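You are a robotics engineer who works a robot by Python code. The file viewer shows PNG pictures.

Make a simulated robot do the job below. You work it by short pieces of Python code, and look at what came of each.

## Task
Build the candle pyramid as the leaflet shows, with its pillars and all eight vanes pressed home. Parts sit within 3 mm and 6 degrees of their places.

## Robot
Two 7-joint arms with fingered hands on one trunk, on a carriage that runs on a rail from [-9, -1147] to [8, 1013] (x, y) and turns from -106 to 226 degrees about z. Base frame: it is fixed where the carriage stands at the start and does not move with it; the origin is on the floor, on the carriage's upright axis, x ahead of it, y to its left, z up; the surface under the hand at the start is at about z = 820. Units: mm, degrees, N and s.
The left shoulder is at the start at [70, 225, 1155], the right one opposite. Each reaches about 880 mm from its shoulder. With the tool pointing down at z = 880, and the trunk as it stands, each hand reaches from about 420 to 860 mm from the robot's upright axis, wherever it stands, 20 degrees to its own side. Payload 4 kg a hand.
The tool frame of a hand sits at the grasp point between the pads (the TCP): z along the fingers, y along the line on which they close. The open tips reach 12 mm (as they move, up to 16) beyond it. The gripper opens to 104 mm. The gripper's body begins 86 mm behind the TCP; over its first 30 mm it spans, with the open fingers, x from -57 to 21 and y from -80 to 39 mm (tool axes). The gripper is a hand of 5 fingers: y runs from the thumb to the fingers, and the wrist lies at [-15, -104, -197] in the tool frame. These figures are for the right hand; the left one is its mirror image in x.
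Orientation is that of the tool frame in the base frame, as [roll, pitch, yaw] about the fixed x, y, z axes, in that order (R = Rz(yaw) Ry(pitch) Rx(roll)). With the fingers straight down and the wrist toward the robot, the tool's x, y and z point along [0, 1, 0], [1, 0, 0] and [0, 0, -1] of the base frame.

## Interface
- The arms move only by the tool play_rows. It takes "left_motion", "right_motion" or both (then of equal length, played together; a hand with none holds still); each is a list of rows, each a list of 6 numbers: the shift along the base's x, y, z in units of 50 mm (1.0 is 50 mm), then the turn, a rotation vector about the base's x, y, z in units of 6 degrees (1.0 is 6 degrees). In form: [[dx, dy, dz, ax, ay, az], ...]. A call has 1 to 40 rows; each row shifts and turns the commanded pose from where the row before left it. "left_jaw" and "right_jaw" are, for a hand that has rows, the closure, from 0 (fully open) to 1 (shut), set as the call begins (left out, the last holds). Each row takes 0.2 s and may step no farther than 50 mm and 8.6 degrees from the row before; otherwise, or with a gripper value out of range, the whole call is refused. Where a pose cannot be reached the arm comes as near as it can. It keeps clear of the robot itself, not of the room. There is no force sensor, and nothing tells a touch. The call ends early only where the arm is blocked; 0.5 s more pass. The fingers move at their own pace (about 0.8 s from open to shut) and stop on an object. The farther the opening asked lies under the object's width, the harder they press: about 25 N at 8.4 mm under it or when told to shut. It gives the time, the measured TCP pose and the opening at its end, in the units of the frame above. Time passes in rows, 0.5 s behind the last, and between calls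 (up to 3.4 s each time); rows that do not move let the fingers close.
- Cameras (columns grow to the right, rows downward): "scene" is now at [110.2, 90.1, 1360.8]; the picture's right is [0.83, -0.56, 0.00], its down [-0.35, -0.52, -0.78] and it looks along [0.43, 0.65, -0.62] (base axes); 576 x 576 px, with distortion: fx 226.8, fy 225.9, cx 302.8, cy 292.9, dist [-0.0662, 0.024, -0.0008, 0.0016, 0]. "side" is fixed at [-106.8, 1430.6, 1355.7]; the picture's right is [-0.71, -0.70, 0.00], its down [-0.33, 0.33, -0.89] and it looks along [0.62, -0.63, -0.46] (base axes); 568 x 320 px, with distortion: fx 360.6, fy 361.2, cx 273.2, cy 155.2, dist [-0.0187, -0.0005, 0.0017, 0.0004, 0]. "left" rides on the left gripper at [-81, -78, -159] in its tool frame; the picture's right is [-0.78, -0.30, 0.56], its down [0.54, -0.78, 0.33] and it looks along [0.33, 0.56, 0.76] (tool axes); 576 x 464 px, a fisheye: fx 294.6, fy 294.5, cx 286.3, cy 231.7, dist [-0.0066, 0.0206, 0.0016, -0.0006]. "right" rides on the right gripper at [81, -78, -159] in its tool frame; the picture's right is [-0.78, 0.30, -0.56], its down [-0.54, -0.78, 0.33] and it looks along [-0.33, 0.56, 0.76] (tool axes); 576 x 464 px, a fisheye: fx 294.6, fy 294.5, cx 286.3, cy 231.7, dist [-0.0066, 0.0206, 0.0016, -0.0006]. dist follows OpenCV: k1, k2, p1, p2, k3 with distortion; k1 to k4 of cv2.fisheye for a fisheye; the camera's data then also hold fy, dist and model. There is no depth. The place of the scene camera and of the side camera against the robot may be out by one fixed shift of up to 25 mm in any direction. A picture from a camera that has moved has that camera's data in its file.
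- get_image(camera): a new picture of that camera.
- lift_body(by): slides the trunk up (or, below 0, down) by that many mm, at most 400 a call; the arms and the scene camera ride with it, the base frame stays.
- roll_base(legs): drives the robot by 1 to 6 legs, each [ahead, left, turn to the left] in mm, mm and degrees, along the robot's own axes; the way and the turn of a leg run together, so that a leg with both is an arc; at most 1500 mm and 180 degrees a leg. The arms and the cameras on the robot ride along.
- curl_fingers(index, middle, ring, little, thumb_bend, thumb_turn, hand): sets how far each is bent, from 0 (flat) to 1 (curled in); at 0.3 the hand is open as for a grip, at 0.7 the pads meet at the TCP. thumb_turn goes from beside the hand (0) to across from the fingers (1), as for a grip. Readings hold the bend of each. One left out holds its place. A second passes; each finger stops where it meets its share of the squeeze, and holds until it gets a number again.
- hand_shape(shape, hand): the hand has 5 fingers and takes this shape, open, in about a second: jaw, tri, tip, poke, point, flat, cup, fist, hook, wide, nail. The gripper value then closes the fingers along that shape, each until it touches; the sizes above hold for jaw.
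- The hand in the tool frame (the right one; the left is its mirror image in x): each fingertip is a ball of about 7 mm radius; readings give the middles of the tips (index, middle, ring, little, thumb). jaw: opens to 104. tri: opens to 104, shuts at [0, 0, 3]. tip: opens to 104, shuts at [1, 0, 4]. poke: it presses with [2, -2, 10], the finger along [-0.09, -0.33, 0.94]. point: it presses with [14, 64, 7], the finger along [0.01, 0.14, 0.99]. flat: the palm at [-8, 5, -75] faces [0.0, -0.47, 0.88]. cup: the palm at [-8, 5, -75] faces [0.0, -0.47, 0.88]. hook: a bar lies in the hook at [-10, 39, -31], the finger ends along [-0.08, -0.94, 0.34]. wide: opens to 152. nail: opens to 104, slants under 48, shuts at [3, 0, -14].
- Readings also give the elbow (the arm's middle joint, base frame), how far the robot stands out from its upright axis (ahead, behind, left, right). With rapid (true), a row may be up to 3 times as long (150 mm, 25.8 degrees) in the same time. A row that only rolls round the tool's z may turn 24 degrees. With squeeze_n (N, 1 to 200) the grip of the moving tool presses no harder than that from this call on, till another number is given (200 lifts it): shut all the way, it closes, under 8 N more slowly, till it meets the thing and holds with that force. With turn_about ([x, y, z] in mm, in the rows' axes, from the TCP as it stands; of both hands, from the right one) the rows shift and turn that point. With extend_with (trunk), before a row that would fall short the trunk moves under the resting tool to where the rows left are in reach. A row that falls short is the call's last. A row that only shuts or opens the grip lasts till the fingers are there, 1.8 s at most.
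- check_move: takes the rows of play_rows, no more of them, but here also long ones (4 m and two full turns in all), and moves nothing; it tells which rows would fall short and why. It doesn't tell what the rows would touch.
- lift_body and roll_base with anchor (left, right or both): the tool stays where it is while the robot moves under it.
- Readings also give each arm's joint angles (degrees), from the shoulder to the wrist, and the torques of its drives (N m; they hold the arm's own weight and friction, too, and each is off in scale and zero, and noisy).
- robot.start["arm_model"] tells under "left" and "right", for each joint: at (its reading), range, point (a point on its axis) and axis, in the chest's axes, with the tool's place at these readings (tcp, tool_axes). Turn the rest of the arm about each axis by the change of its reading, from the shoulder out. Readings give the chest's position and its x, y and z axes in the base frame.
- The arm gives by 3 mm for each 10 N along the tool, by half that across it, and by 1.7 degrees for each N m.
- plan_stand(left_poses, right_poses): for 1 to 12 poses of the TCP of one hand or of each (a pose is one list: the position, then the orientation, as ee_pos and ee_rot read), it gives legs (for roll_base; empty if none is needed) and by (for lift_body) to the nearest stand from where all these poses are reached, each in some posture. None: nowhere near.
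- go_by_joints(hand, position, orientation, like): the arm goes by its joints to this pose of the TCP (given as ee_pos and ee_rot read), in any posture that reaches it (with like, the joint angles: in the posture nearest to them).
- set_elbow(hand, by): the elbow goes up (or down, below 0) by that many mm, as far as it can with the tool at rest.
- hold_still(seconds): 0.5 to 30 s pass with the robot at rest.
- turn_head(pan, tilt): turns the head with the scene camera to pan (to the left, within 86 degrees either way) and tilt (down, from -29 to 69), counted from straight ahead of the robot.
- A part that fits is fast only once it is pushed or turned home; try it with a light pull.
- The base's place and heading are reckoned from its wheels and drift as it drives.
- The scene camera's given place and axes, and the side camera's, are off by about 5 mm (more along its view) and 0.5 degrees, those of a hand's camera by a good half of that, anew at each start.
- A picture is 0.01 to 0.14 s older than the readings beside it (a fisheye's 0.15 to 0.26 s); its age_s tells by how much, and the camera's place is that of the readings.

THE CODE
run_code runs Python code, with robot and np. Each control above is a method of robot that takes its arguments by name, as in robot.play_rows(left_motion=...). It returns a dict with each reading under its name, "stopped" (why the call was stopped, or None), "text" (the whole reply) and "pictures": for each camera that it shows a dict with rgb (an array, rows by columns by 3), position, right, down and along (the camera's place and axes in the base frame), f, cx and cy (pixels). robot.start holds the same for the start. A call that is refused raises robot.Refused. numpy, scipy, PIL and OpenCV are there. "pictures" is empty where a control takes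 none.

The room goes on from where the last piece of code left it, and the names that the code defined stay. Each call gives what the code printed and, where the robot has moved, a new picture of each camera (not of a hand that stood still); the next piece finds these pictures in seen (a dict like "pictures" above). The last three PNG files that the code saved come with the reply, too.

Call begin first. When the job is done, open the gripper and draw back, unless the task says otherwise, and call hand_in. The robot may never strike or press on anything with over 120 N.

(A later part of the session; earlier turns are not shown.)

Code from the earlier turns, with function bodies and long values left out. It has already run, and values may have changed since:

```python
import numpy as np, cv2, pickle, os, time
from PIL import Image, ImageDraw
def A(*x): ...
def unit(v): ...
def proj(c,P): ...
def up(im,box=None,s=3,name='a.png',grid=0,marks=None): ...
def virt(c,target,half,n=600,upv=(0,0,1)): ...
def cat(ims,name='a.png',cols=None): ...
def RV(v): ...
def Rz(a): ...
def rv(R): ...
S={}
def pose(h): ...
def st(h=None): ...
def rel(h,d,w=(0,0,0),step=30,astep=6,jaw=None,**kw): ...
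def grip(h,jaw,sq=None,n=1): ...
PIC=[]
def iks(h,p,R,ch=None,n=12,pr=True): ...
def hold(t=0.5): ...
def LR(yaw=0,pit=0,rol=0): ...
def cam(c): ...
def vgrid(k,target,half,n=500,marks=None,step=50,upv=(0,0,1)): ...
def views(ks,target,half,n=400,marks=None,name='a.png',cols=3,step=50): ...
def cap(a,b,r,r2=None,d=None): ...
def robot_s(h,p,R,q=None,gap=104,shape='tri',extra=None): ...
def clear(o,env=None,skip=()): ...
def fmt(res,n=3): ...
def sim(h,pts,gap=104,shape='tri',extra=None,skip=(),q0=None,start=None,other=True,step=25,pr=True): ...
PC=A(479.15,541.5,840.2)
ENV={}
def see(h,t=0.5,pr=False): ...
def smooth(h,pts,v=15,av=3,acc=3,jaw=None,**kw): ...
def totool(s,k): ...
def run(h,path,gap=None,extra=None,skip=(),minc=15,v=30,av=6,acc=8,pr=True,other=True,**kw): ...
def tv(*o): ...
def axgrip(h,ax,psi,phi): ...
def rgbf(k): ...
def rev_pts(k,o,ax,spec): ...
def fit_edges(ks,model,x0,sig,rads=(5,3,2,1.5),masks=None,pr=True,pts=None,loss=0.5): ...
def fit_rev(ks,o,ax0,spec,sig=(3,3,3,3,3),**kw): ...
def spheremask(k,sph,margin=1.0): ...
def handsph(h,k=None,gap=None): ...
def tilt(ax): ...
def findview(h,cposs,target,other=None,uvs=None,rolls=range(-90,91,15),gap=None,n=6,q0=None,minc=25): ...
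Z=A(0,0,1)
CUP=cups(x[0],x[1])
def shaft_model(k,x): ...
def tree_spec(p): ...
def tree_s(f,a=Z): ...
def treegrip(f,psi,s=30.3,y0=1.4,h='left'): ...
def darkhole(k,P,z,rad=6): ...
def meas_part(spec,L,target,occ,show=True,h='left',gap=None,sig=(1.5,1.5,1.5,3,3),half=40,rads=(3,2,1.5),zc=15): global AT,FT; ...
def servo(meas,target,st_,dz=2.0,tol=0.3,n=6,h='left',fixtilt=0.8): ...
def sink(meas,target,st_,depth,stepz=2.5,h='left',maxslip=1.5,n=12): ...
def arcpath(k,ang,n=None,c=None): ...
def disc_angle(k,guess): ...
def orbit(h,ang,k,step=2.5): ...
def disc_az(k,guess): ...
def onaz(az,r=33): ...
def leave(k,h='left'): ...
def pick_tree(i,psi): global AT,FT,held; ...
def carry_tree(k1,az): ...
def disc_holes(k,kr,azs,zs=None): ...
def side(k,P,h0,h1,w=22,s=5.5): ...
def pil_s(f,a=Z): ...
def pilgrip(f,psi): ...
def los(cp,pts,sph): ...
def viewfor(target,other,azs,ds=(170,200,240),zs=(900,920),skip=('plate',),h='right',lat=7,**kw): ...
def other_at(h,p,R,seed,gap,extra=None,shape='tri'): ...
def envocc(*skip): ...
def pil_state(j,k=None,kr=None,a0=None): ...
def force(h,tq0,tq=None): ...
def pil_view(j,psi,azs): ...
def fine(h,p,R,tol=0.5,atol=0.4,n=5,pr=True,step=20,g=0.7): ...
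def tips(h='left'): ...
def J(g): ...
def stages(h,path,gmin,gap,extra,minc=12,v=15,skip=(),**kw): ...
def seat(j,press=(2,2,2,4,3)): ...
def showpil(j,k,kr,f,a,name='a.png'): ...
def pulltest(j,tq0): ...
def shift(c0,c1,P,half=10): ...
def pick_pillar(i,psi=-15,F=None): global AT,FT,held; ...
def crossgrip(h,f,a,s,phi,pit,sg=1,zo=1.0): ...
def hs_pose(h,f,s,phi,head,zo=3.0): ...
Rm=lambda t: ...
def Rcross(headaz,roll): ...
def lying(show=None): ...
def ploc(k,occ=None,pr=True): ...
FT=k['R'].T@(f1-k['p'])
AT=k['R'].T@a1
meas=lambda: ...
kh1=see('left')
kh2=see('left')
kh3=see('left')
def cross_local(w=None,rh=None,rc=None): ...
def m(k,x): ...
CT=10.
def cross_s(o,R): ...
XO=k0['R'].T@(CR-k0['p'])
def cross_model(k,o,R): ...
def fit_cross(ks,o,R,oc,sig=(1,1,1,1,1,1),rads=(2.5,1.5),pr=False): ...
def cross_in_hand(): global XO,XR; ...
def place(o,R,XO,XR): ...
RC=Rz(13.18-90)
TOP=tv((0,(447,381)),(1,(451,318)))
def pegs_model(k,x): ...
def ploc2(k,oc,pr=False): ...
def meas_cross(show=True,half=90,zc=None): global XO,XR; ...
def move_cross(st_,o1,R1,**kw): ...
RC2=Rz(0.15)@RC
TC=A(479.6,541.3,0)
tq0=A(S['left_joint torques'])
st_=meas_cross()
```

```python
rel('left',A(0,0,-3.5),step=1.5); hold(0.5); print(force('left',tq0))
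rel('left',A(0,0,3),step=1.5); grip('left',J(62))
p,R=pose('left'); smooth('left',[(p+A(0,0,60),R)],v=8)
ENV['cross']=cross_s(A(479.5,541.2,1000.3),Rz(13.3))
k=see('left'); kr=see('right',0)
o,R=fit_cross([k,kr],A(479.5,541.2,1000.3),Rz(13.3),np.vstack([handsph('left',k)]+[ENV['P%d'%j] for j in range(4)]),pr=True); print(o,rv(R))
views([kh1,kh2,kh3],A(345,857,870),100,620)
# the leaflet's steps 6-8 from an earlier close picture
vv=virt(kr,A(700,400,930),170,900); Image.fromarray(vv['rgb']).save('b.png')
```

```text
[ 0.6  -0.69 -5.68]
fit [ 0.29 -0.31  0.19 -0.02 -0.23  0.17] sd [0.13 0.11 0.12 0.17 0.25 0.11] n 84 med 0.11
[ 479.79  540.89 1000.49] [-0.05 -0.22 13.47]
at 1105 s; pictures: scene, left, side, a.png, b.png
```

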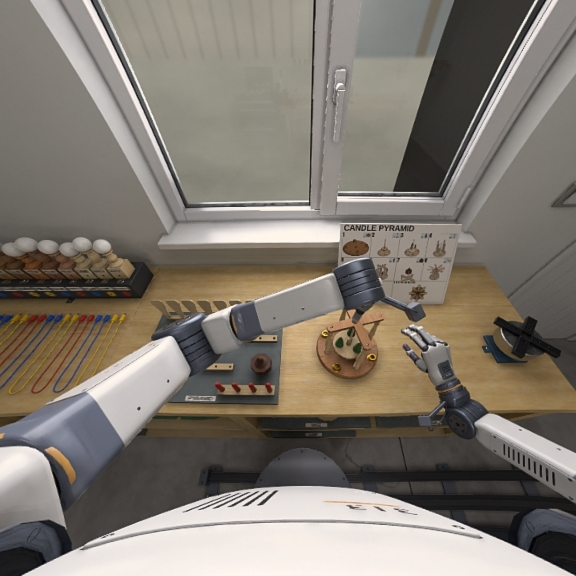

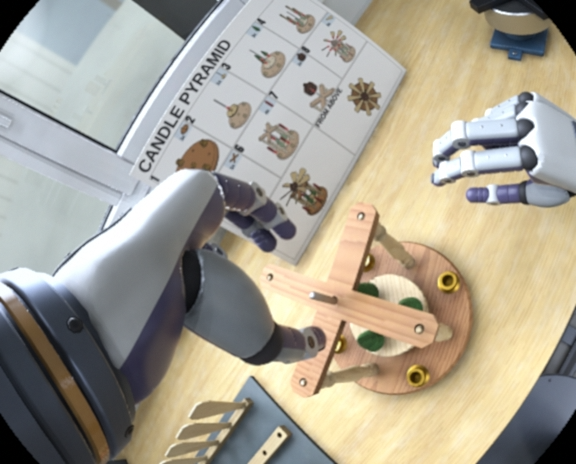

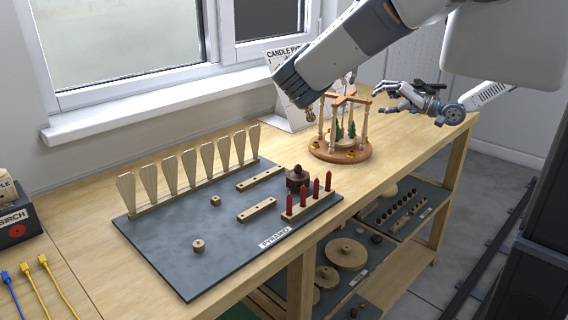

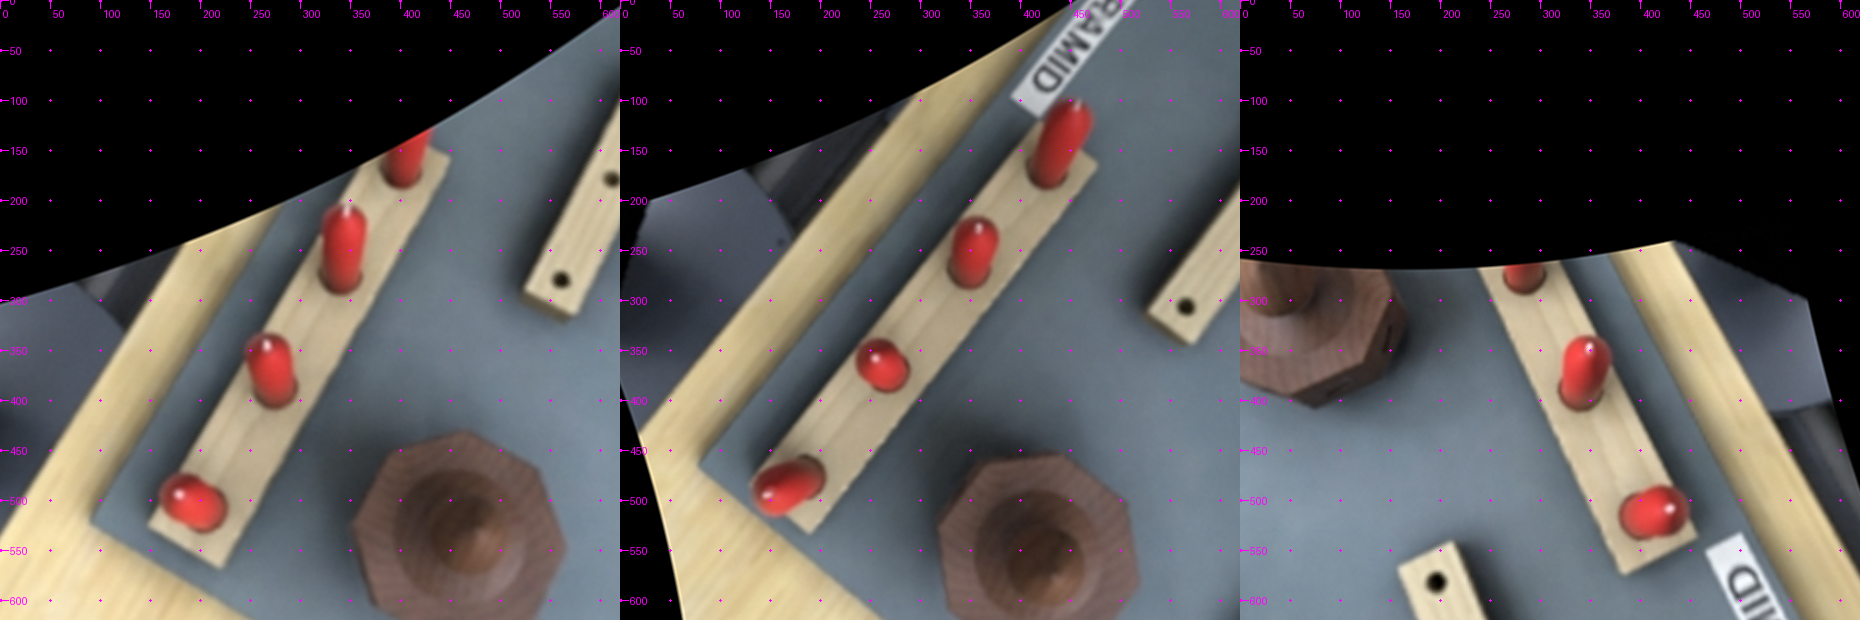

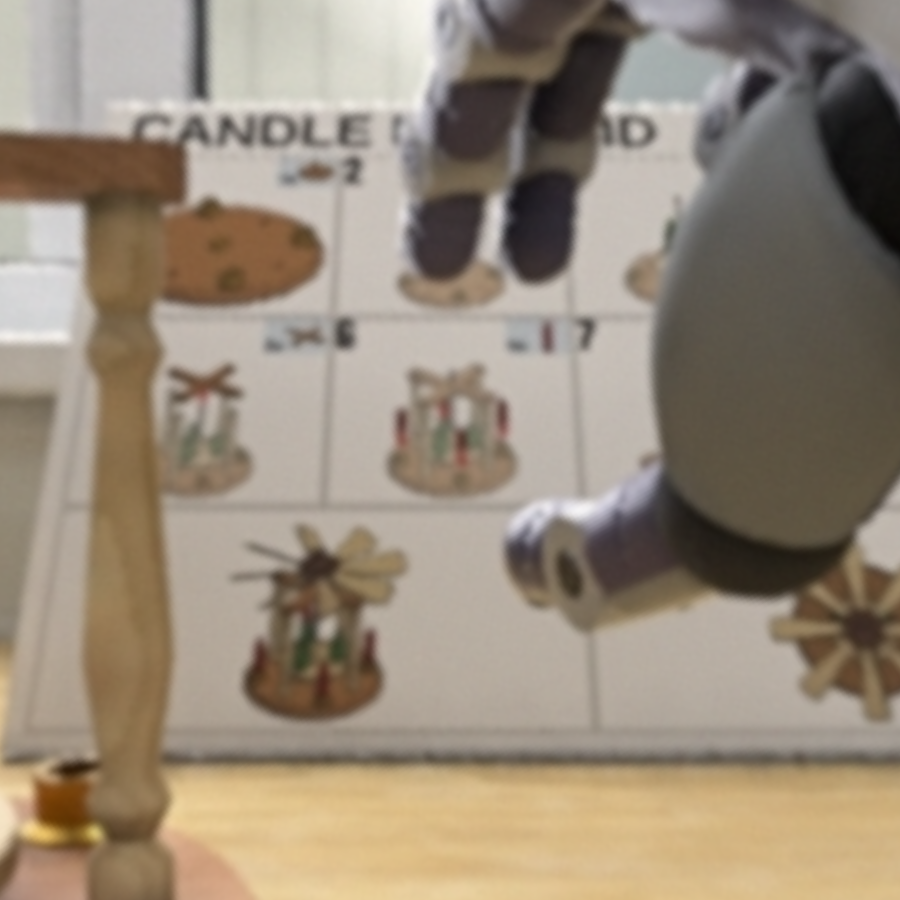

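```python
CN=[A(345.6,927.0,843)+(A(343.3,787.6,843)-A(345.6,927.0,843))*i/3 for i in range(4)]
cand=[]
for c in PIC:
    if c['cam'] not in('left','right') or 'S' not in c: continue
    try: k=cam(c)
    except Exception as e: continue
    u=proj(k,CN[3]+A(0,0,30)); d=k['position']-CN[3]; el=np.degrees(np.arcsin(d[2]/np.linalg.norm(d)))
    if 15<u[0]<560 and 15<u[1]<450 and np.linalg.norm(u-A(286,232))<320 and el<55 and np.linalg.norm(d)<420: cand.append((c['id'],c['cam'],round(np.linalg.norm(d)),round(el),np.round(u).tolist(),'ref' in c))
print(cand)
```

```text
[(9, 'right', 401, 41, [98.0, 52.0], True), (10, 'right', 405, 41, [96.0, 57.0], True), (238, 'left', 383, 36, [168.0, 444.0], True), (240, 'left', 377, 34, [156.0, 448.0], True), (242, 'left', 375, 34, [156.0, 449.0], True), (244, 'left', 376, 34, [155.0, 448.0], True), (246, 'left', 376, 34, [155.0, 449.0], True), (248, 'left', 375, 33, [154.0, 449.0], True), (250, 'left', 374, 33, [152.0, 449.0], True), (252, 'left', 373, 33, [150.0, 450.0], True), (254, 'left', 372, 32, [148.0, 449.0], True), (256, 'left', 370, 32, [147.0, 450.0], True), (258, 'left', 371, 32, [147.0, 450.0], True)]
at 1105 s; pictures: none, as the robot has not moved
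```

```python
grip('left',J(28),sq=8)
run('left',[(A(480,700,1070),LR(-30)),(A(480,800,1010),LR(-20))],minc=20,pr=False); st('left')
cands=[A(x,y,z) for x in(200,230,260) for y in(880,930,980) for z in(930,960)]
vw=findview('left',cands,A(380,830,865),None,n=6,minc=30,rolls=range(-30,106,15),uvs=[(110,230),(170,130),(150,340),(80,170),(200,380)])
```

```text
left [480.4, 801.3, 1010.1] [179.7, 0.1, 69.8] gap 28.7 q [35.0, 40.0, -56.9, 121.6, 25.9, -75.7, 45.0] elb [238.5, 1130.4, 1149.7]
0 40 cam [260. 880. 930.] (493, 170) 105 tcp [439. 853. 982.] q [ 13.  55. -76. 117. -83. -46.  53.] elb [ 124. 1193. 1162.] thumb-cand1 69; cam-cand1 74
1 40 cam [230. 880. 930.] (493, 170) 105 tcp [407. 867. 995.] q [ 11.  57. -81. 119. -89. -58.  53.] elb [ 115. 1199. 1167.] thumb-cand1 71; thumb-cand0 76
2 40 cam [260. 880. 960.] (493, 170) 90 tcp [449. 882. 970.] q [ 11.  58. -68. 121. -63. -44.  52.] elb [ 115. 1202. 1172.] thumb-cand0 73; thumb-cand1 74
3 39 cam [260. 880. 930.] (493, 170) 90 tcp [445. 884. 969.] q [  5.  55. -67. 115. -84. -47.  68.] elb [ 100. 1194. 1158.] thumb-cand0 61; thumb-cand1 61
4 39 cam [200. 880. 930.] (493, 170) 90 tcp [377. 908. 990.] q [  1.  59. -76. 119. -94. -68.  69.] elb [  81. 1204. 1170.] thumb-cand0 65; thumb-cand1 75
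5 39 cam [230. 880. 930.] (463, 230) 105 tcp [403. 817. 971.] q [ 15.  56. -81. 120. -80. -40.  41.] elb [ 127. 1194. 1164.] thumb-cand2 60; thumb-cand1 61
at 1110 s; pictures: scene, left, side
```

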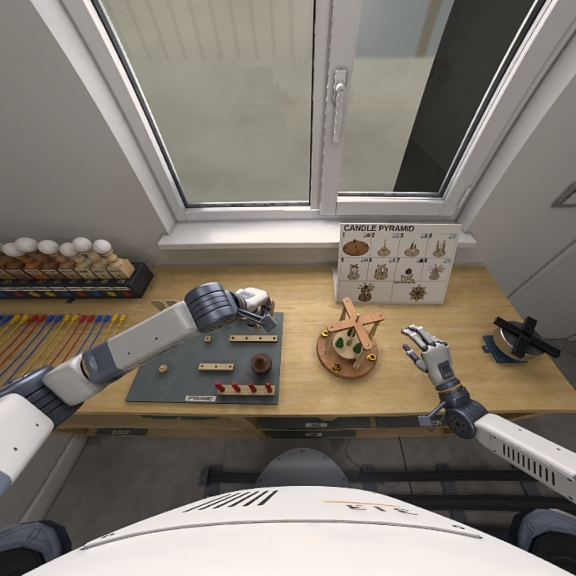

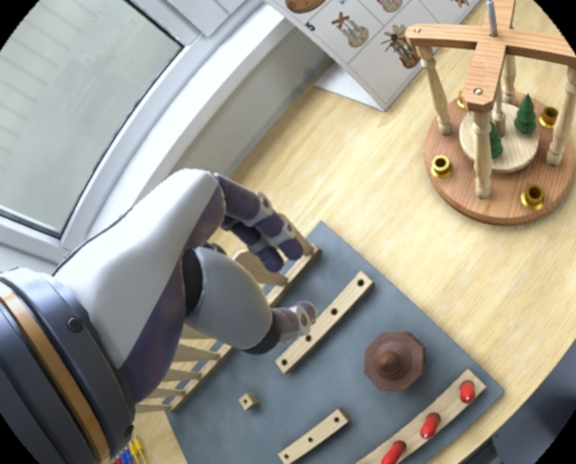

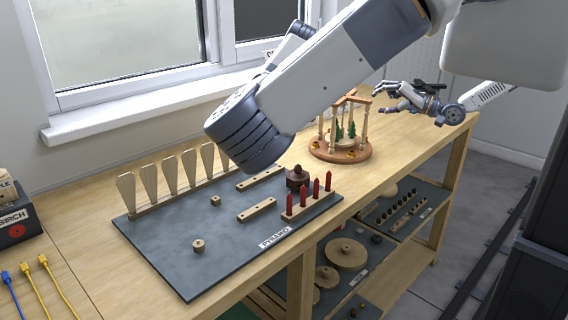

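```python
run('left',[(vw[2][1]+A(0,0,15),vw[2][2])],minc=25); kv1=see('left')
run('left',[(vw[3][1]+A(0,-30,0),vw[3][2])],minc=25); kv2=see('left'); st('left')
views([kv1,kv2],A(375,845,865),110,900)
```

```text
[449. 882. 985.] q [ 12.  59. -69. 123. -60. -45.  50.] mg 15  elb [ 118. 1207. 1180.] | thumb-cand0 86; thumb-cand1 87; cam-cand1 97
[445. 854. 969.] q [  8.  52. -70. 115. -82. -49.  63.] mg 25  elb [ 111. 1177. 1143.] | thumb-cand1 58; thumb-cand2 67; thumb-cand0 72
left [444.5, 852.4, 967.2] [130.8, -53.9, 66.3] gap 28.7 q [7.9, 51.3, -70.3, 114.6, -81.6, -49.1, 62.4] elb [112.1, 1175.9, 1141.2]
at 1115 s; pictures: scene, left, side, a.png
```

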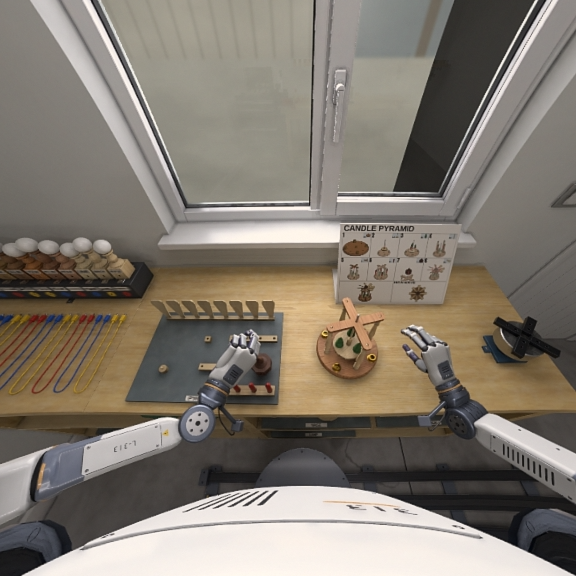

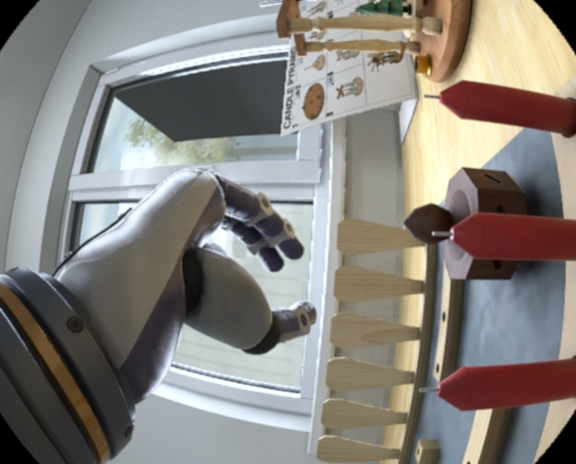

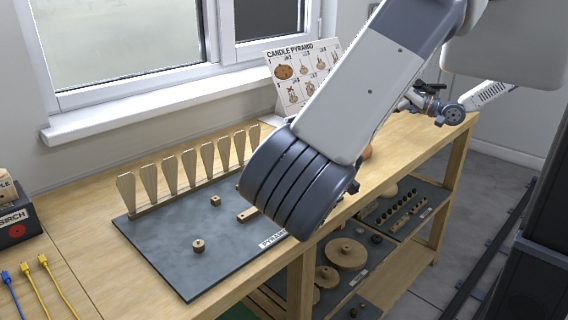

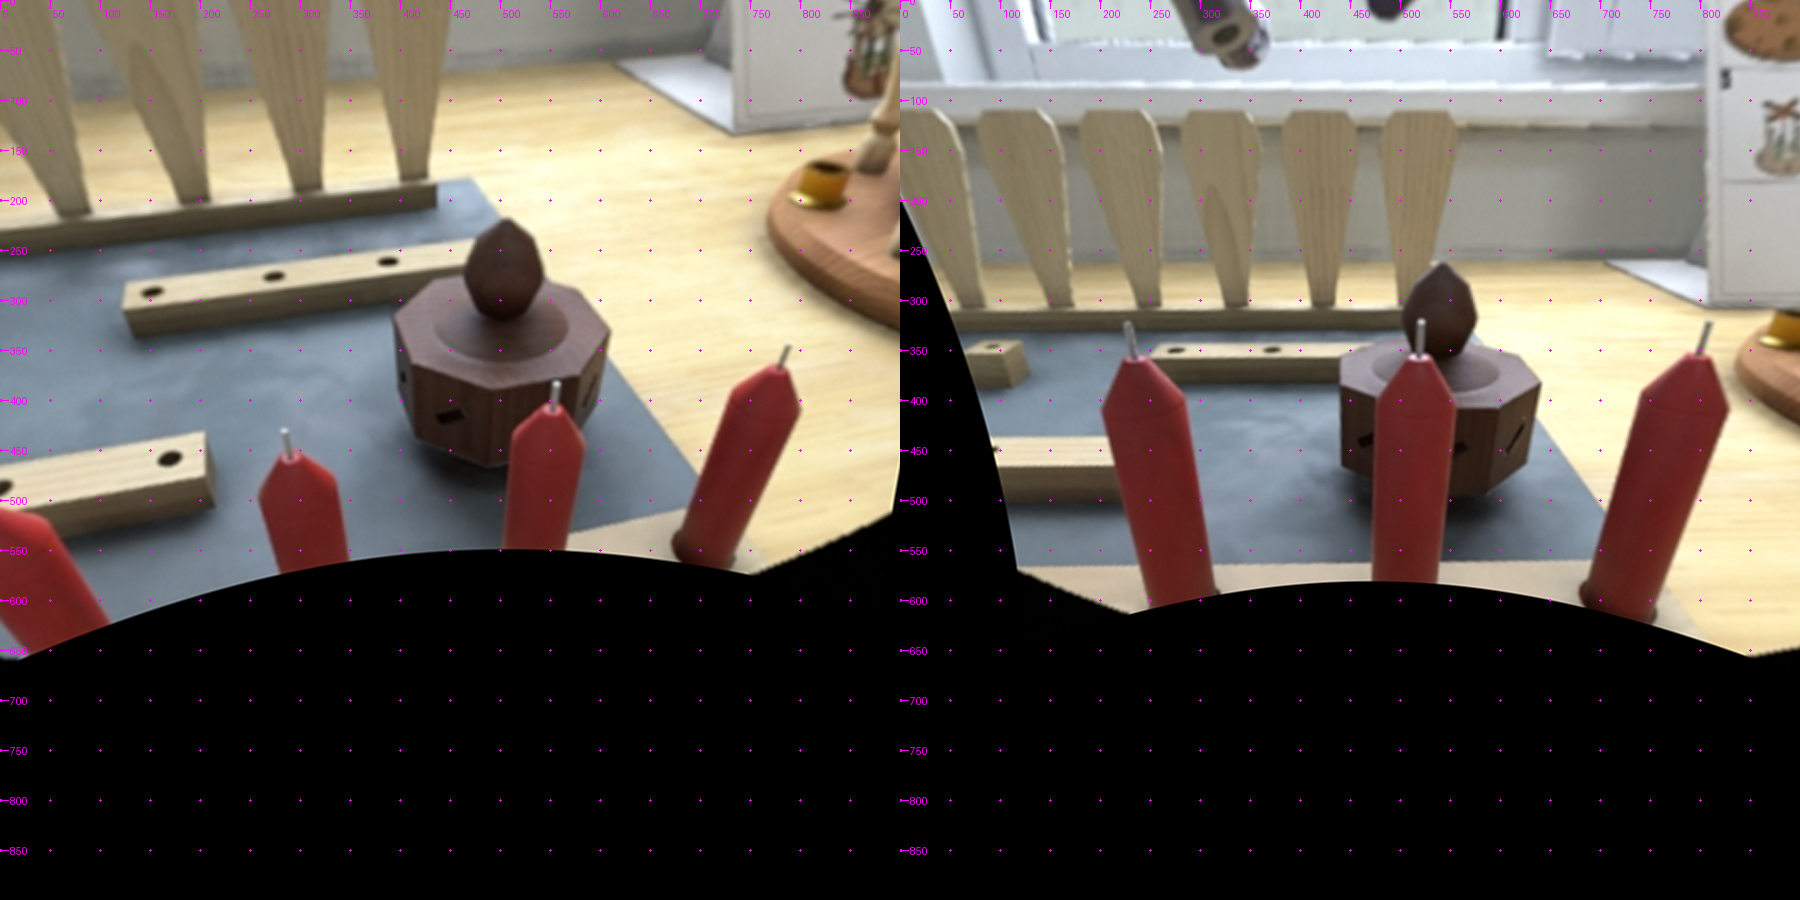

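```python
for a_,b_ in(((285,431),(228,323)),((556,383),(521,321)),((789,347),(809,323))): tv((0,a_),(1,b_))
for a_,b_ in(((290,457),(235,359)),((553,409),(520,356)),((781,368),(800,355))): tv((0,a_),(1,b_))
KH=[kh1,kh2,kh3,kv1,kv2]
def cm(k,x):
    ax=unit(A(x[2]/57.3,x[3]/57.3,1)); return rev_pts(k,A(x[0],x[1],843),ax,[('s',6,42,x[4],x[4],8)])
CF=[];CA=[]
for i in range(4):
    x=fit_edges(KH,cm,[CN[i][0],CN[i][1],0,0,6.3],[2,2,1,1,1],rads=(4,2.5,1.5)); CF.append(A(x[0],x[1],843)); CA.append(unit(A(x[2]/57.3,x[3]/57.3,1)))
cat([side(k,CF[i],825,915,15,8) for k,i in((kv2,3),(kv2,2),(kv1,3),(kv1,2))]+[side(k,A(417,812,0),825,915,38,8) for k in(kv1,kv2)][:0])
cat([side(k,A(417,812,0),815,905,42,9) for k in(kv1,kv2)],'b.png')
```

```text
tri [345.53 881.06 905.08] res [-0.07  0.09  0.09 -0.07]
tri [345.01 834.41 905.18] res [-0.66  0.44  0.63 -0.35]
tri [343.62 788.09 904.83] res [-1.53  0.41  1.2  -0.36]
tri [345.87 881.23 899.  ] res [-0.11  0.14  0.14 -0.12]
tri [345.   834.24 899.3 ] res [-0.33  0.23  0.31 -0.18]
tri [344.36 787.21 899.24] res [-2.11  0.61  1.67 -0.53]
fit [345.54 927.46  -0.35  -0.08   6.91] sd [0.42 0.39 0.71 0.62 0.09] n 22 med 0.18
fit [344.5  880.88   0.13  -0.04   6.69] sd [0.33 0.19 0.58 0.35 0.05] n 37 med 0.12
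fit [342.97 834.77  -0.21   0.09   6.84] sd [0.36 0.19 0.7  0.41 0.07] n 32 med 0.17
fit [344.13 787.99  -0.22  -0.18   6.72] sd [0.31 0.25 0.54 0.46 0.06] n 32 med 0.27
at 1115 s; pictures: a.png, b.png
```

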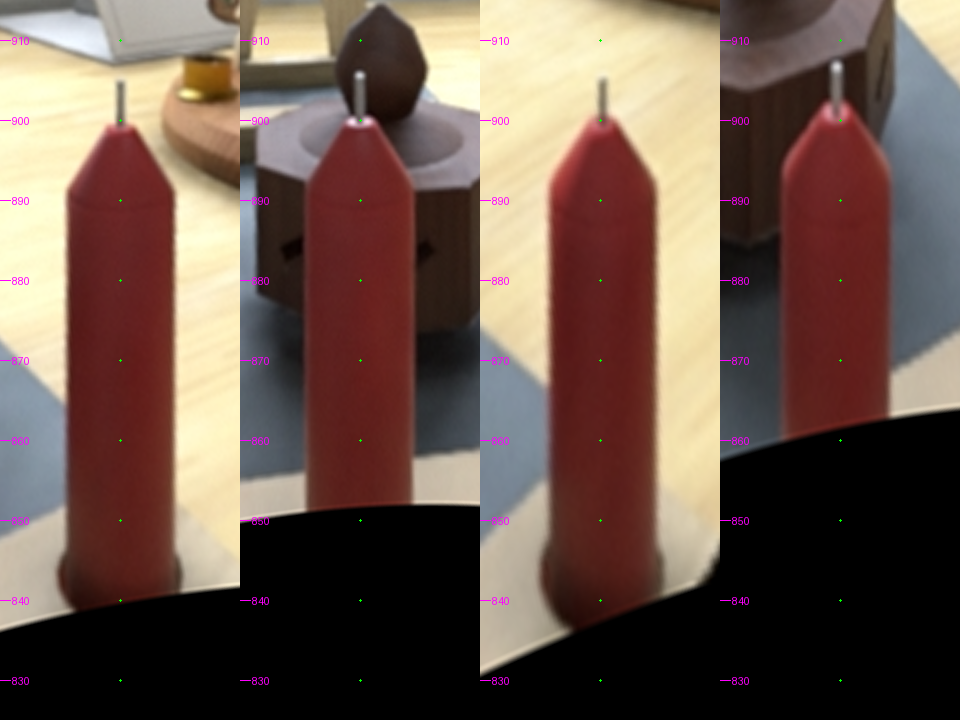

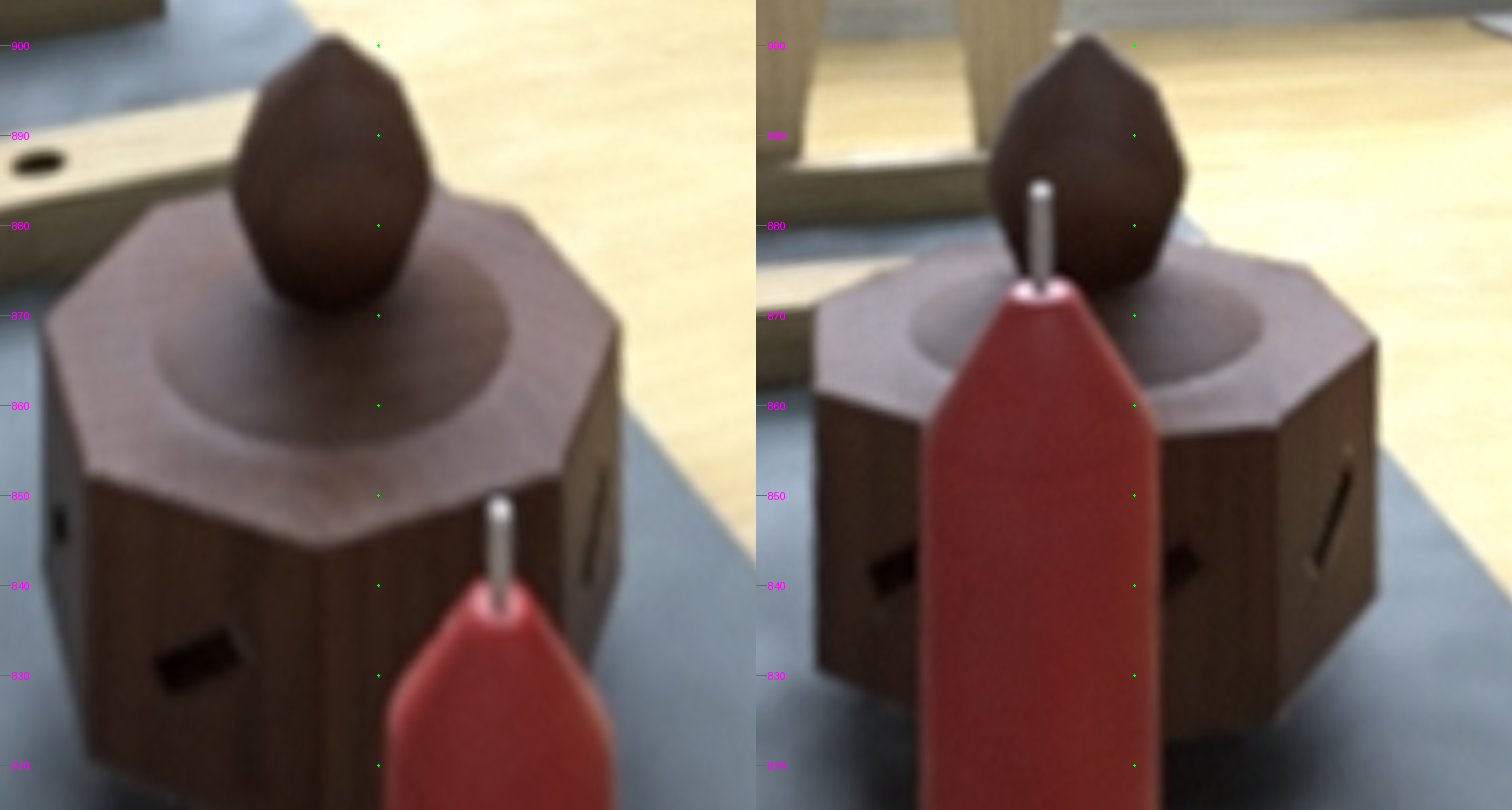

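```python
def cand_s(f,a=Z): return np.vstack([cap(f+a*5,f+a*62,6.8),cap(f+a*62,f+a*75,2.5)])
CB=[A(c[0],c[1],829) for c in CF]; CB[2]=A(343.9,834.5,829); CB[1]=A(344.9,881,829)
for i in range(4): ENV['cand%d'%i]=cand_s(CB[i])
def candgrip(h,f,psi,phi=0,s=55,y0=1.7):
    R=axgrip(h,Z,psi,phi); return f+A(0,0,s)-R@A(0,y0*np.cos(np.radians(phi)),3),R
print([np.round(c) for c in CUP])
for h in('left','right'):
  for c in range(4):
    out=[]
    for psi in range(-120,121,15):
        p,R=candgrip(h,CUP[c]-A(0,0,12),psi)
        res=clear(robot_s(h,p,R,None,20,'tri'),skip=['cups'])
        out.append('%d:%.0f'%(psi,res[0][0]))
    print(h,c,' '.join(out))
```

```text
[array([523., 612., 856.]), array([409., 585., 856.]), array([435., 471., 856.]), array([550., 498., 856.])]
left 0 -120:-8 -105:0 -90:6 -75:6 -60:7 -45:7 -30:-1 -15:-7 0:-10 15:-11 30:-10 45:-6 60:-18 75:-22 90:-11 105:-11 120:-11
left 1 -120:-7 -105:-9 -90:-11 -75:-11 -60:-11 -45:-10 -30:-8 -15:0 0:6 15:6 30:7 45:7 60:-0 75:-6 90:-10 105:-10 120:-9
left 2 -120:-18 -105:-22 -90:-11 -75:-12 -60:-11 -45:-8 -30:-8 -15:-10 0:-11 15:-12 30:-11 45:-10 60:-8 75:0 90:6 105:6 120:7
left 3 -120:-1 -105:-7 -90:-10 -75:-11 -60:-10 -45:-6 -30:-18 -15:-22 0:-11 15:-12 30:-11 45:-8 60:-7 75:-10 90:-11 105:-12 120:-11
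right 0 -120:-8 -105:-10 -90:-11 -75:-11 -60:-11 -45:-9 -30:-7 -15:-8 0:-11 15:-11 30:-14 45:-22 60:-16 75:-7 90:-10 105:-11 120:-9
right 1 -120:1 -105:6 -90:8 -75:5 -60:7 -45:-2 -30:-8 -15:-10 0:-11 15:-11 30:-10 45:-8 60:-6 75:-9 90:-11 105:-11 120:-14
right 2 -120:-15 -105:-7 -90:-11 -75:-12 -60:-10 -45:-6 -30:0 -15:6 0:8 15:5 30:7 45:-2 60:-8 75:-10 90:-11 105:-11 120:-10
right 3 -120:-7 -105:-9 -90:-12 -75:-12 -60:-14 -45:-22 -30:-16 -15:-7 0:-10 15:-11 30:-10 45:-6 60:0 75:6 90:8 105:5 120:7
at 1115 s; pictures: none, as the robot has not moved
```

```python
def cup_pose(h,c,psi,lean=0,depth=12,s=56,lean2=0,y0=1.7):
    rad=unit((CUP[c]-PC)*A(1,1,0)); tan=np.cross(Z,rad); a=RV(tan*lean-rad*lean2)@Z
    R=axgrip(h,a,psi,0); f=CUP[c]-a*depth
    return f+a*s-R@A(0,y0,3),R
for h,c,psis in(('left',0,(-90,-75,-60,-45)),('left',1,(0,15,30,45)),('right',2,(-15,0,15,30)),('right',3,(70,85,100))):
    for psi in psis:
        o=[]
        for lean in(0,3):
            w=[]
            for d in(12,-5):
                p,R=cup_pose(h,c,psi,lean,d); w+=clear(robot_s(h,p,R,None,18,'tri'),skip=['cups'])
            w.sort(); seen_=set(); w2=[x for x in w if (x[1],x[2]) not in seen_ and not seen_.add((x[1],x[2]))]
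            o.append(fmt(w2,3))
        q=iks(h,p,R,pr=False)
        print(h,c,psi,' || '.join(o),[(np.round(q_).tolist(),round(mg)) for q_,mg,_ in q[:1]])
```

```text
left 0 -90 fing-P0 7; fing-cross 9; palm-cross 12 || fing-P0 9; fing-cross 14; palm-cross 18 [([65.0, 13.0, -96.0, 68.0, 102.0, -40.0, -48.0], 36)]
left 0 -75 fing-P0 6; fing-cross 11; palm-cross 17 || fing-P0 10; fing-cross 15; palm-cross 22 [([69.0, 15.0, -104.0, 76.0, 88.0, -29.0, -17.0], 38)]
left 0 -60 fing-P0 7; fing-cross 11; palm-cross 16 || fing-P0 9; fing-cross 15; palm-cross 21 [([55.0, 17.0, -85.0, 82.0, 55.0, -42.0, 8.0], 40)]
left 0 -45 fing-P0 7; thumb-cross 7; fing-cross 12 || fing-P0 10; thumb-cross 14; fing-cross 16 [([66.0, 16.0, -102.0, 86.0, 41.0, -40.0, 48.0], 39)]
left 1 0 fing-P3 7; fing-cross 9; palm-cross 12 || fing-P3 9; fing-cross 14; palm-cross 18 [([59.0, 1.0, -108.0, 99.0, 17.0, -90.0, 110.0], 24)]
left 1 15 fing-P3 6; fing-cross 11; palm-cross 17 || fing-P3 10; fing-cross 15; palm-cross 22 [([20.0, -4.0, -70.0, 94.0, -22.0, -99.0, 81.0], 16)]
left 1 30 fing-P3 7; fing-cross 11; palm-cross 16 || fing-P3 9; fing-cross 15; palm-cross 21 [([60.0, -8.0, -109.0, 89.0, -148.0, 103.0, -44.0], 12)]
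left 1 45 fing-P3 7; thumb-cross 8; fing-cross 12 || fing-P3 10; thumb-cross 15; fing-cross 16 [([64.0, -13.0, -112.0, 82.0, 45.0, -104.0, 151.0], 10)]
right 2 -15 fing-P1 7; thumb-cross 9; fing-cross 11 || fing-P1 10; fing-cross 16; thumb-cross 16 [([58.0, 58.0, -106.0, 123.0, 8.0, -70.0, 109.0], 21)]
right 2 0 fing-P1 8; fing-cross 11; palm-cross 16 || fing-P1 10; fing-cross 15; palm-cross 21 [([57.0, 62.0, -105.0, 122.0, 6.0, -57.0, 96.0], 22)]
right 2 15 fing-P1 6; fing-cross 11; palm-cross 16 || fing-P1 9; fing-cross 15; palm-cross 22 [([56.0, 66.0, -103.0, 120.0, 7.0, -43.0, 81.0], 24)]
right 2 30 fing-cross 7; fing-P1 7; palm-cross 9 || fing-P1 9; fing-cross 13; palm-cross 16 [([57.0, 68.0, -102.0, 117.0, 16.0, -30.0, 60.0], 27)]
right 3 70 thumb-cross 6; fing-P0 7; fing-cross 11 || fing-P0 11; thumb-cross 13; fing-cross 16 [([43.0, 44.0, -60.0, 79.0, 91.0, -55.0, -53.0], 60)]
right 3 85 fing-P0 7; fing-cross 10; palm-cross 15 || fing-P0 9; fing-cross 14; palm-cross 20 [([57.0, 44.0, -79.0, 72.0, 111.0, -56.0, -74.0], 53)]
right 3 100 fing-P0 7; fing-cross 11; palm-cross 16 || fing-P0 10; fing-cross 15; fing-treeB 21 [([61.0, 39.0, -85.0, 63.0, 118.0, -65.0, -90.0], 46)]
at 1115 s; pictures: none, as the robot has not moved
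```

```python
p,R=cup_pose('left',0,-62,2,-3); OL=other_at('left',p,R,[55,17,-85,82,55,-42,8],8)
vw=viewfor(CUP[0]+A(0,0,2),OL,range(-178,-30,6),n=6,minc=25,skip=('plate','cups'),rolls=range(-105,1,15),uvs=[(110,230),(170,130),(150,340),(80,170)],ds=(220,260,300),zs=(900,925),lat=9)
pk,Rk=candgrip('left',CB[0],-10,s=55)
q,w=sim('left',[(A(440,900,990),LR(-10,-25)),(pk+A(20,0,80),Rk),(pk+A(0,0,40),Rk),(pk,Rk)],gap=26,skip=['cand0'])
```

```text
30 candidates
0 44 cam [241. 509. 900.] (80, 170) -45 tcp [418. 431. 918.] q [-22.  38. -34.  94.  60.  58. -41.] elb [ -10.  270. 1107.] thumb-cups 48; fing-P1 53
1 43 cam [241. 509. 925.] (80, 170) -45 tcp [419. 431. 931.] q [-25.  40. -31. 101.  66.  51. -48.] elb [ -19.  260. 1118.] fing-P1 50; fing-cross 53
2 41 cam [241. 509. 925.] (80, 170) -30 tcp [415. 428. 896.] q [-24.  39. -32.  97.  70.  51. -36.] elb [ -17.  268. 1111.] thumb-cups 40; thumb-plate 43
3 41 cam [241. 509. 900.] (110, 230) -30 tcp [429. 465. 925.] q [-16.  40. -40.  90.  51.  59. -28.] elb [  19.  262. 1105.] fing-cross 32; fing-P2 33
4 40 cam [241. 509. 925.] (110, 230) -30 tcp [430. 466. 937.] q [-18.  43. -37.  97.  57.  52. -33.] elb [  11.  249. 1118.] fing-cross 27; fing-P2 32
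5 39 cam [241. 509. 900.] (80, 170) -60 tcp [416. 442. 952.] q [-23.  40. -33.  99.  55.  58. -53.] elb [ -14.  264. 1114.] fing-cross 34; fing-P2 41
[440. 900. 990.] q [  9.  62. -56. 131. -24. -52.  81.] mg 13  elb [ 111. 1216. 1197.] | thumb-cand1 60; thumb-cand2 70; fing-hub 80
[364. 928. 967.] q [ 15.  70. -60. 137.  10. -60.  68.] mg 7  elb [ 119. 1236. 1241.] | fing-cand1 68; thumb-cand1 69; fing-cand2 98
[344. 928. 927.] q [ 10.  68. -62. 134.   1. -57.  71.] mg 9  elb [ 108. 1232. 1228.] | fing-cand1 33; thumb-cand1 48; fing-cand2 75
[344. 928. 887.] q [  8.  65. -63. 127.  -4. -53.  73.] mg 14  elb [ 105. 1222. 1207.] | fing-cand1 24; thumb-cand1 40; fing-tray 48
at 1115 s; pictures: none, as the robot has not moved
```

```python
run('right',[(A(425,400,935),vw[0][2]),(vw[0][1],vw[0][2])],minc=25)
run('left',[(A(440,900,985),LR(-10,-25)),(pk+A(25,0,60),Rk),(pk+A(0,0,36),Rk)],gap=28,minc=12,pr=False)
CS={'left':[('s',22,60,6.6,6.6,8),('s',63,69,6,2.6,3),('s',71,75,.7,.7,2)]}
CS['right']=CS['left']
k=fine('left',pk+A(0,0,33),Rk,tol=0.7,n=2)
f,a=fit_rev([k]+KH,CB[0],Z,[('s',20,58,6.7,6.7,8)],sig=(1,1,.1,.7,.7),rads=(2,1.5),masks=[spheremask(k,handsph('left',k),0)]+[None]*5)
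print(f,tilt(a),f+55*a)
pk,Rk=candgrip('left',f+55*a-55*Z,-10,s=55)
smooth('left',[(pk+A(0,0,.5),Rk)],v=7); k=fine('left',pk,Rk,tol=0.35,n=6)
I0=vgrid(k,f+A(0,0,45),45,600,rev_pts(k,f,a,CS['left'])[0])[1]
grip('left',J(15),sq=4); grip('left',J(2),sq=3); k=see('left'); print(S['left_finger_gap'],tips())
cat([I0,vgrid(k,f+A(0,0,45),45,600,rev_pts(k,f,a,CS['left'])[0])[1]])
```

```text
[425. 400. 935.] q [-23.  43. -31.  96.  62.  57. -39.] mg 43  elb [  -8.  248. 1125.] | fing-cross 57; fing-P1 59; wrist-table 72
[418. 431. 918.] q [-22.  38. -34.  94.  60.  58. -41.] mg 43  elb [  -9.  270. 1107.] | thumb-cups 48; fing-P1 53; thumb-plate 57
fine left 2 at [343.86 927.7  920.33] err [ 0.    0.06 -0.33] [ 0.03  0.23 -0.15]
fit [345.31 927.71 829.    -0.12  -0.21] sd [0.36 0.37 0.1  0.5  0.48] n 32 med 0.23
[345.31 927.71 829.  ] [-0.12 -0.21] [345.19 927.51 884.  ]
fine left 6 at [343.64 926.78 887.09] err [-0.12  1.02 -0.09] [ 0.05  0.22 -0.15]
6.0 [ -9.1   9.6   4.2   8.9   9.9   3.7   0.  -11.9   2.8]
at 1136 s; pictures: scene, right, left, side, a.png
```

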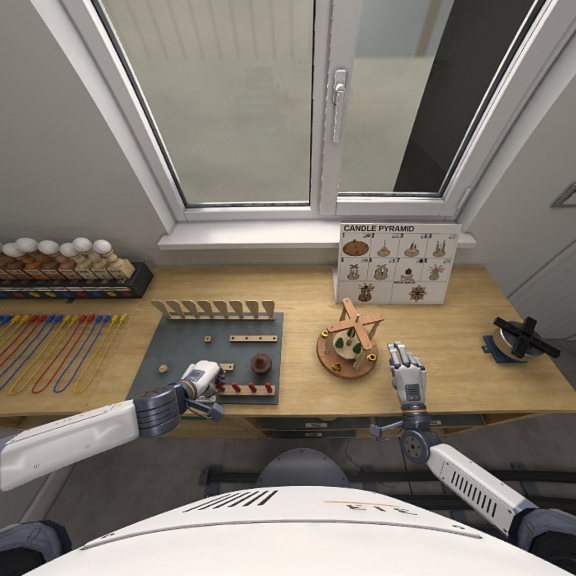

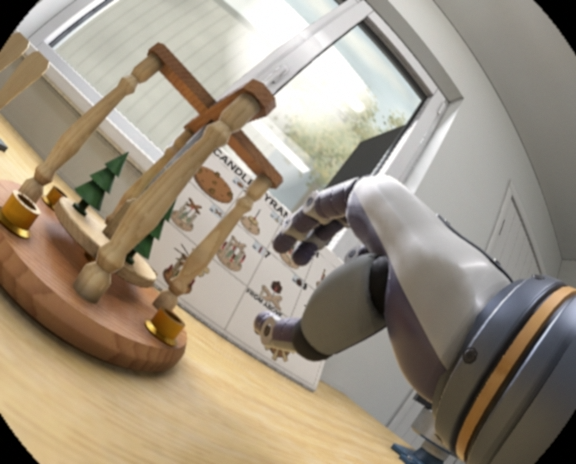

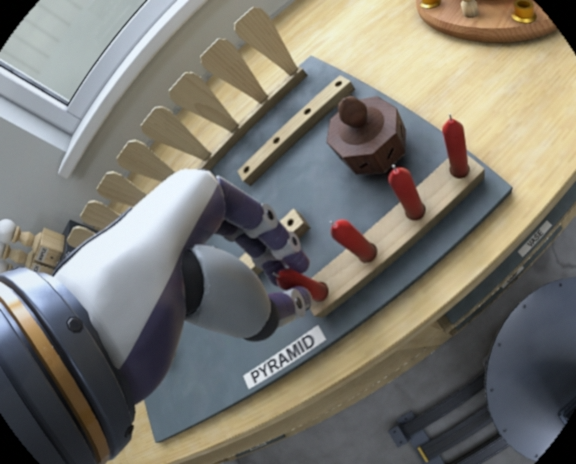

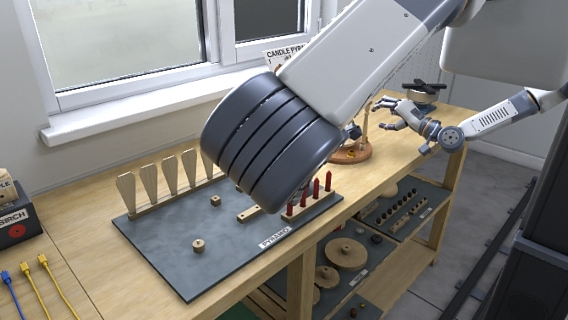

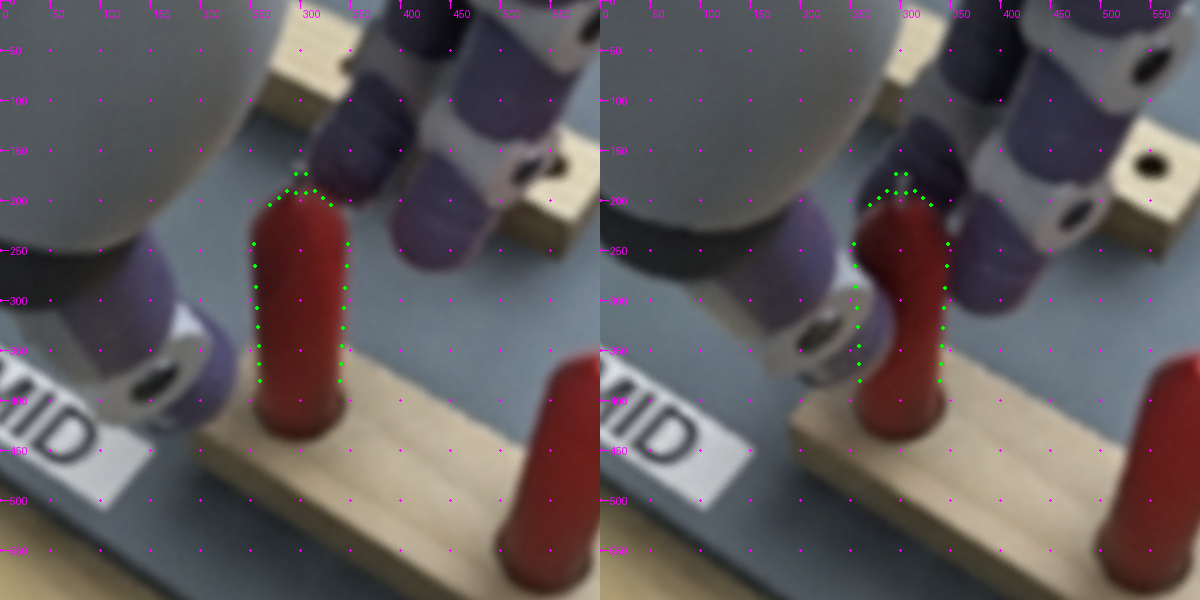

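```python
def redcam(k):
    d=dict(k); im=cv2.GaussianBlur(np.asarray(k['rgb']).astype(np.float32),(0,0),0.6); r=(im[...,0]-im[...,1])/(im[...,0]+im[...,1]+15)*200
    d['f32']=np.dstack([r,r*0,r*0]); return d
CSO=[('s',4,60,6.6,6.6,12),('c',0,6.6,5,'near'),('s',63,69,6,2.6,3),('c',70,2,3,'far')]
def cand_hand(h,sig=(1.5,1.5,.6,3,3),rads=(3,2,1.5),oc=None):
    global FT,AT
    k=see(h); hs=handsph(h,k)-A(0,0,0,1.5); oc=hs if oc is None else np.vstack([hs,oc])
    f,a=fit_rev([redcam(k)],k['p']+k['R']@FT,k['R']@AT,CSO,sig=sig,rads=rads,masks=[spheremask(k,oc,.3)],pr=False)
    FT=k['R'].T@(f-k['p']); AT=k['R'].T@a
    print('FT',FT,'grip pt',FT+55*AT,'axis',AT[:2]*57.3,S[h+'_finger_gap'],tips(h))
    v=virt(k,f+a*35,40,450); return up(v,None,1,None,marks=proj(v,rev_pts(k,f,a,CSO)[0]))
grip('left',J(5.1),sq=6); k0=see('left')
FT=k0['R'].T@(f-k0['p']); AT=unit(A(0,1.7,3)-FT); held=totool(ENV.pop('cand0'),k0)
rel('left',A(0,0,6),step=2); hold(3); print(S['left_finger_gap'],tips())
rel('left',A(0,0,16),step=3); I=[cand_hand('left')]
hold(3); I.append(cand_hand('left')); hold(6); I.append(cand_hand('left')); cat(I)
```

```text
6.2 [ -9.1   9.4   2.9   9.9   8.9   3.7   0.5 -12.7   3.2]
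FT [ 1.03  1.7  58.07] grip pt [0.84 2.61 3.07] axis [-0.2   0.95] 7.0 [ -9.1  10.6   4.3   9.5   9.1   3.7   0.5 -12.7   3.2]
FT [ 0.17  2.38 58.07] grip pt [0.63 1.8  3.08] axis [ 0.48 -0.6 ] 5.2 [ -9.3  11.3   4.4   8.    9.4   5.4  -1.2 -12.1   3. ]
FT [ 0.34  2.4  58.07] grip pt [0.5  2.01 3.07] axis [ 0.16 -0.41] 6.1 [ -9.   10.3   3.8   8.6   9.8   3.3   0.1 -12.3   2.7]
at 1153 s; pictures: scene, left, side, a.png
```

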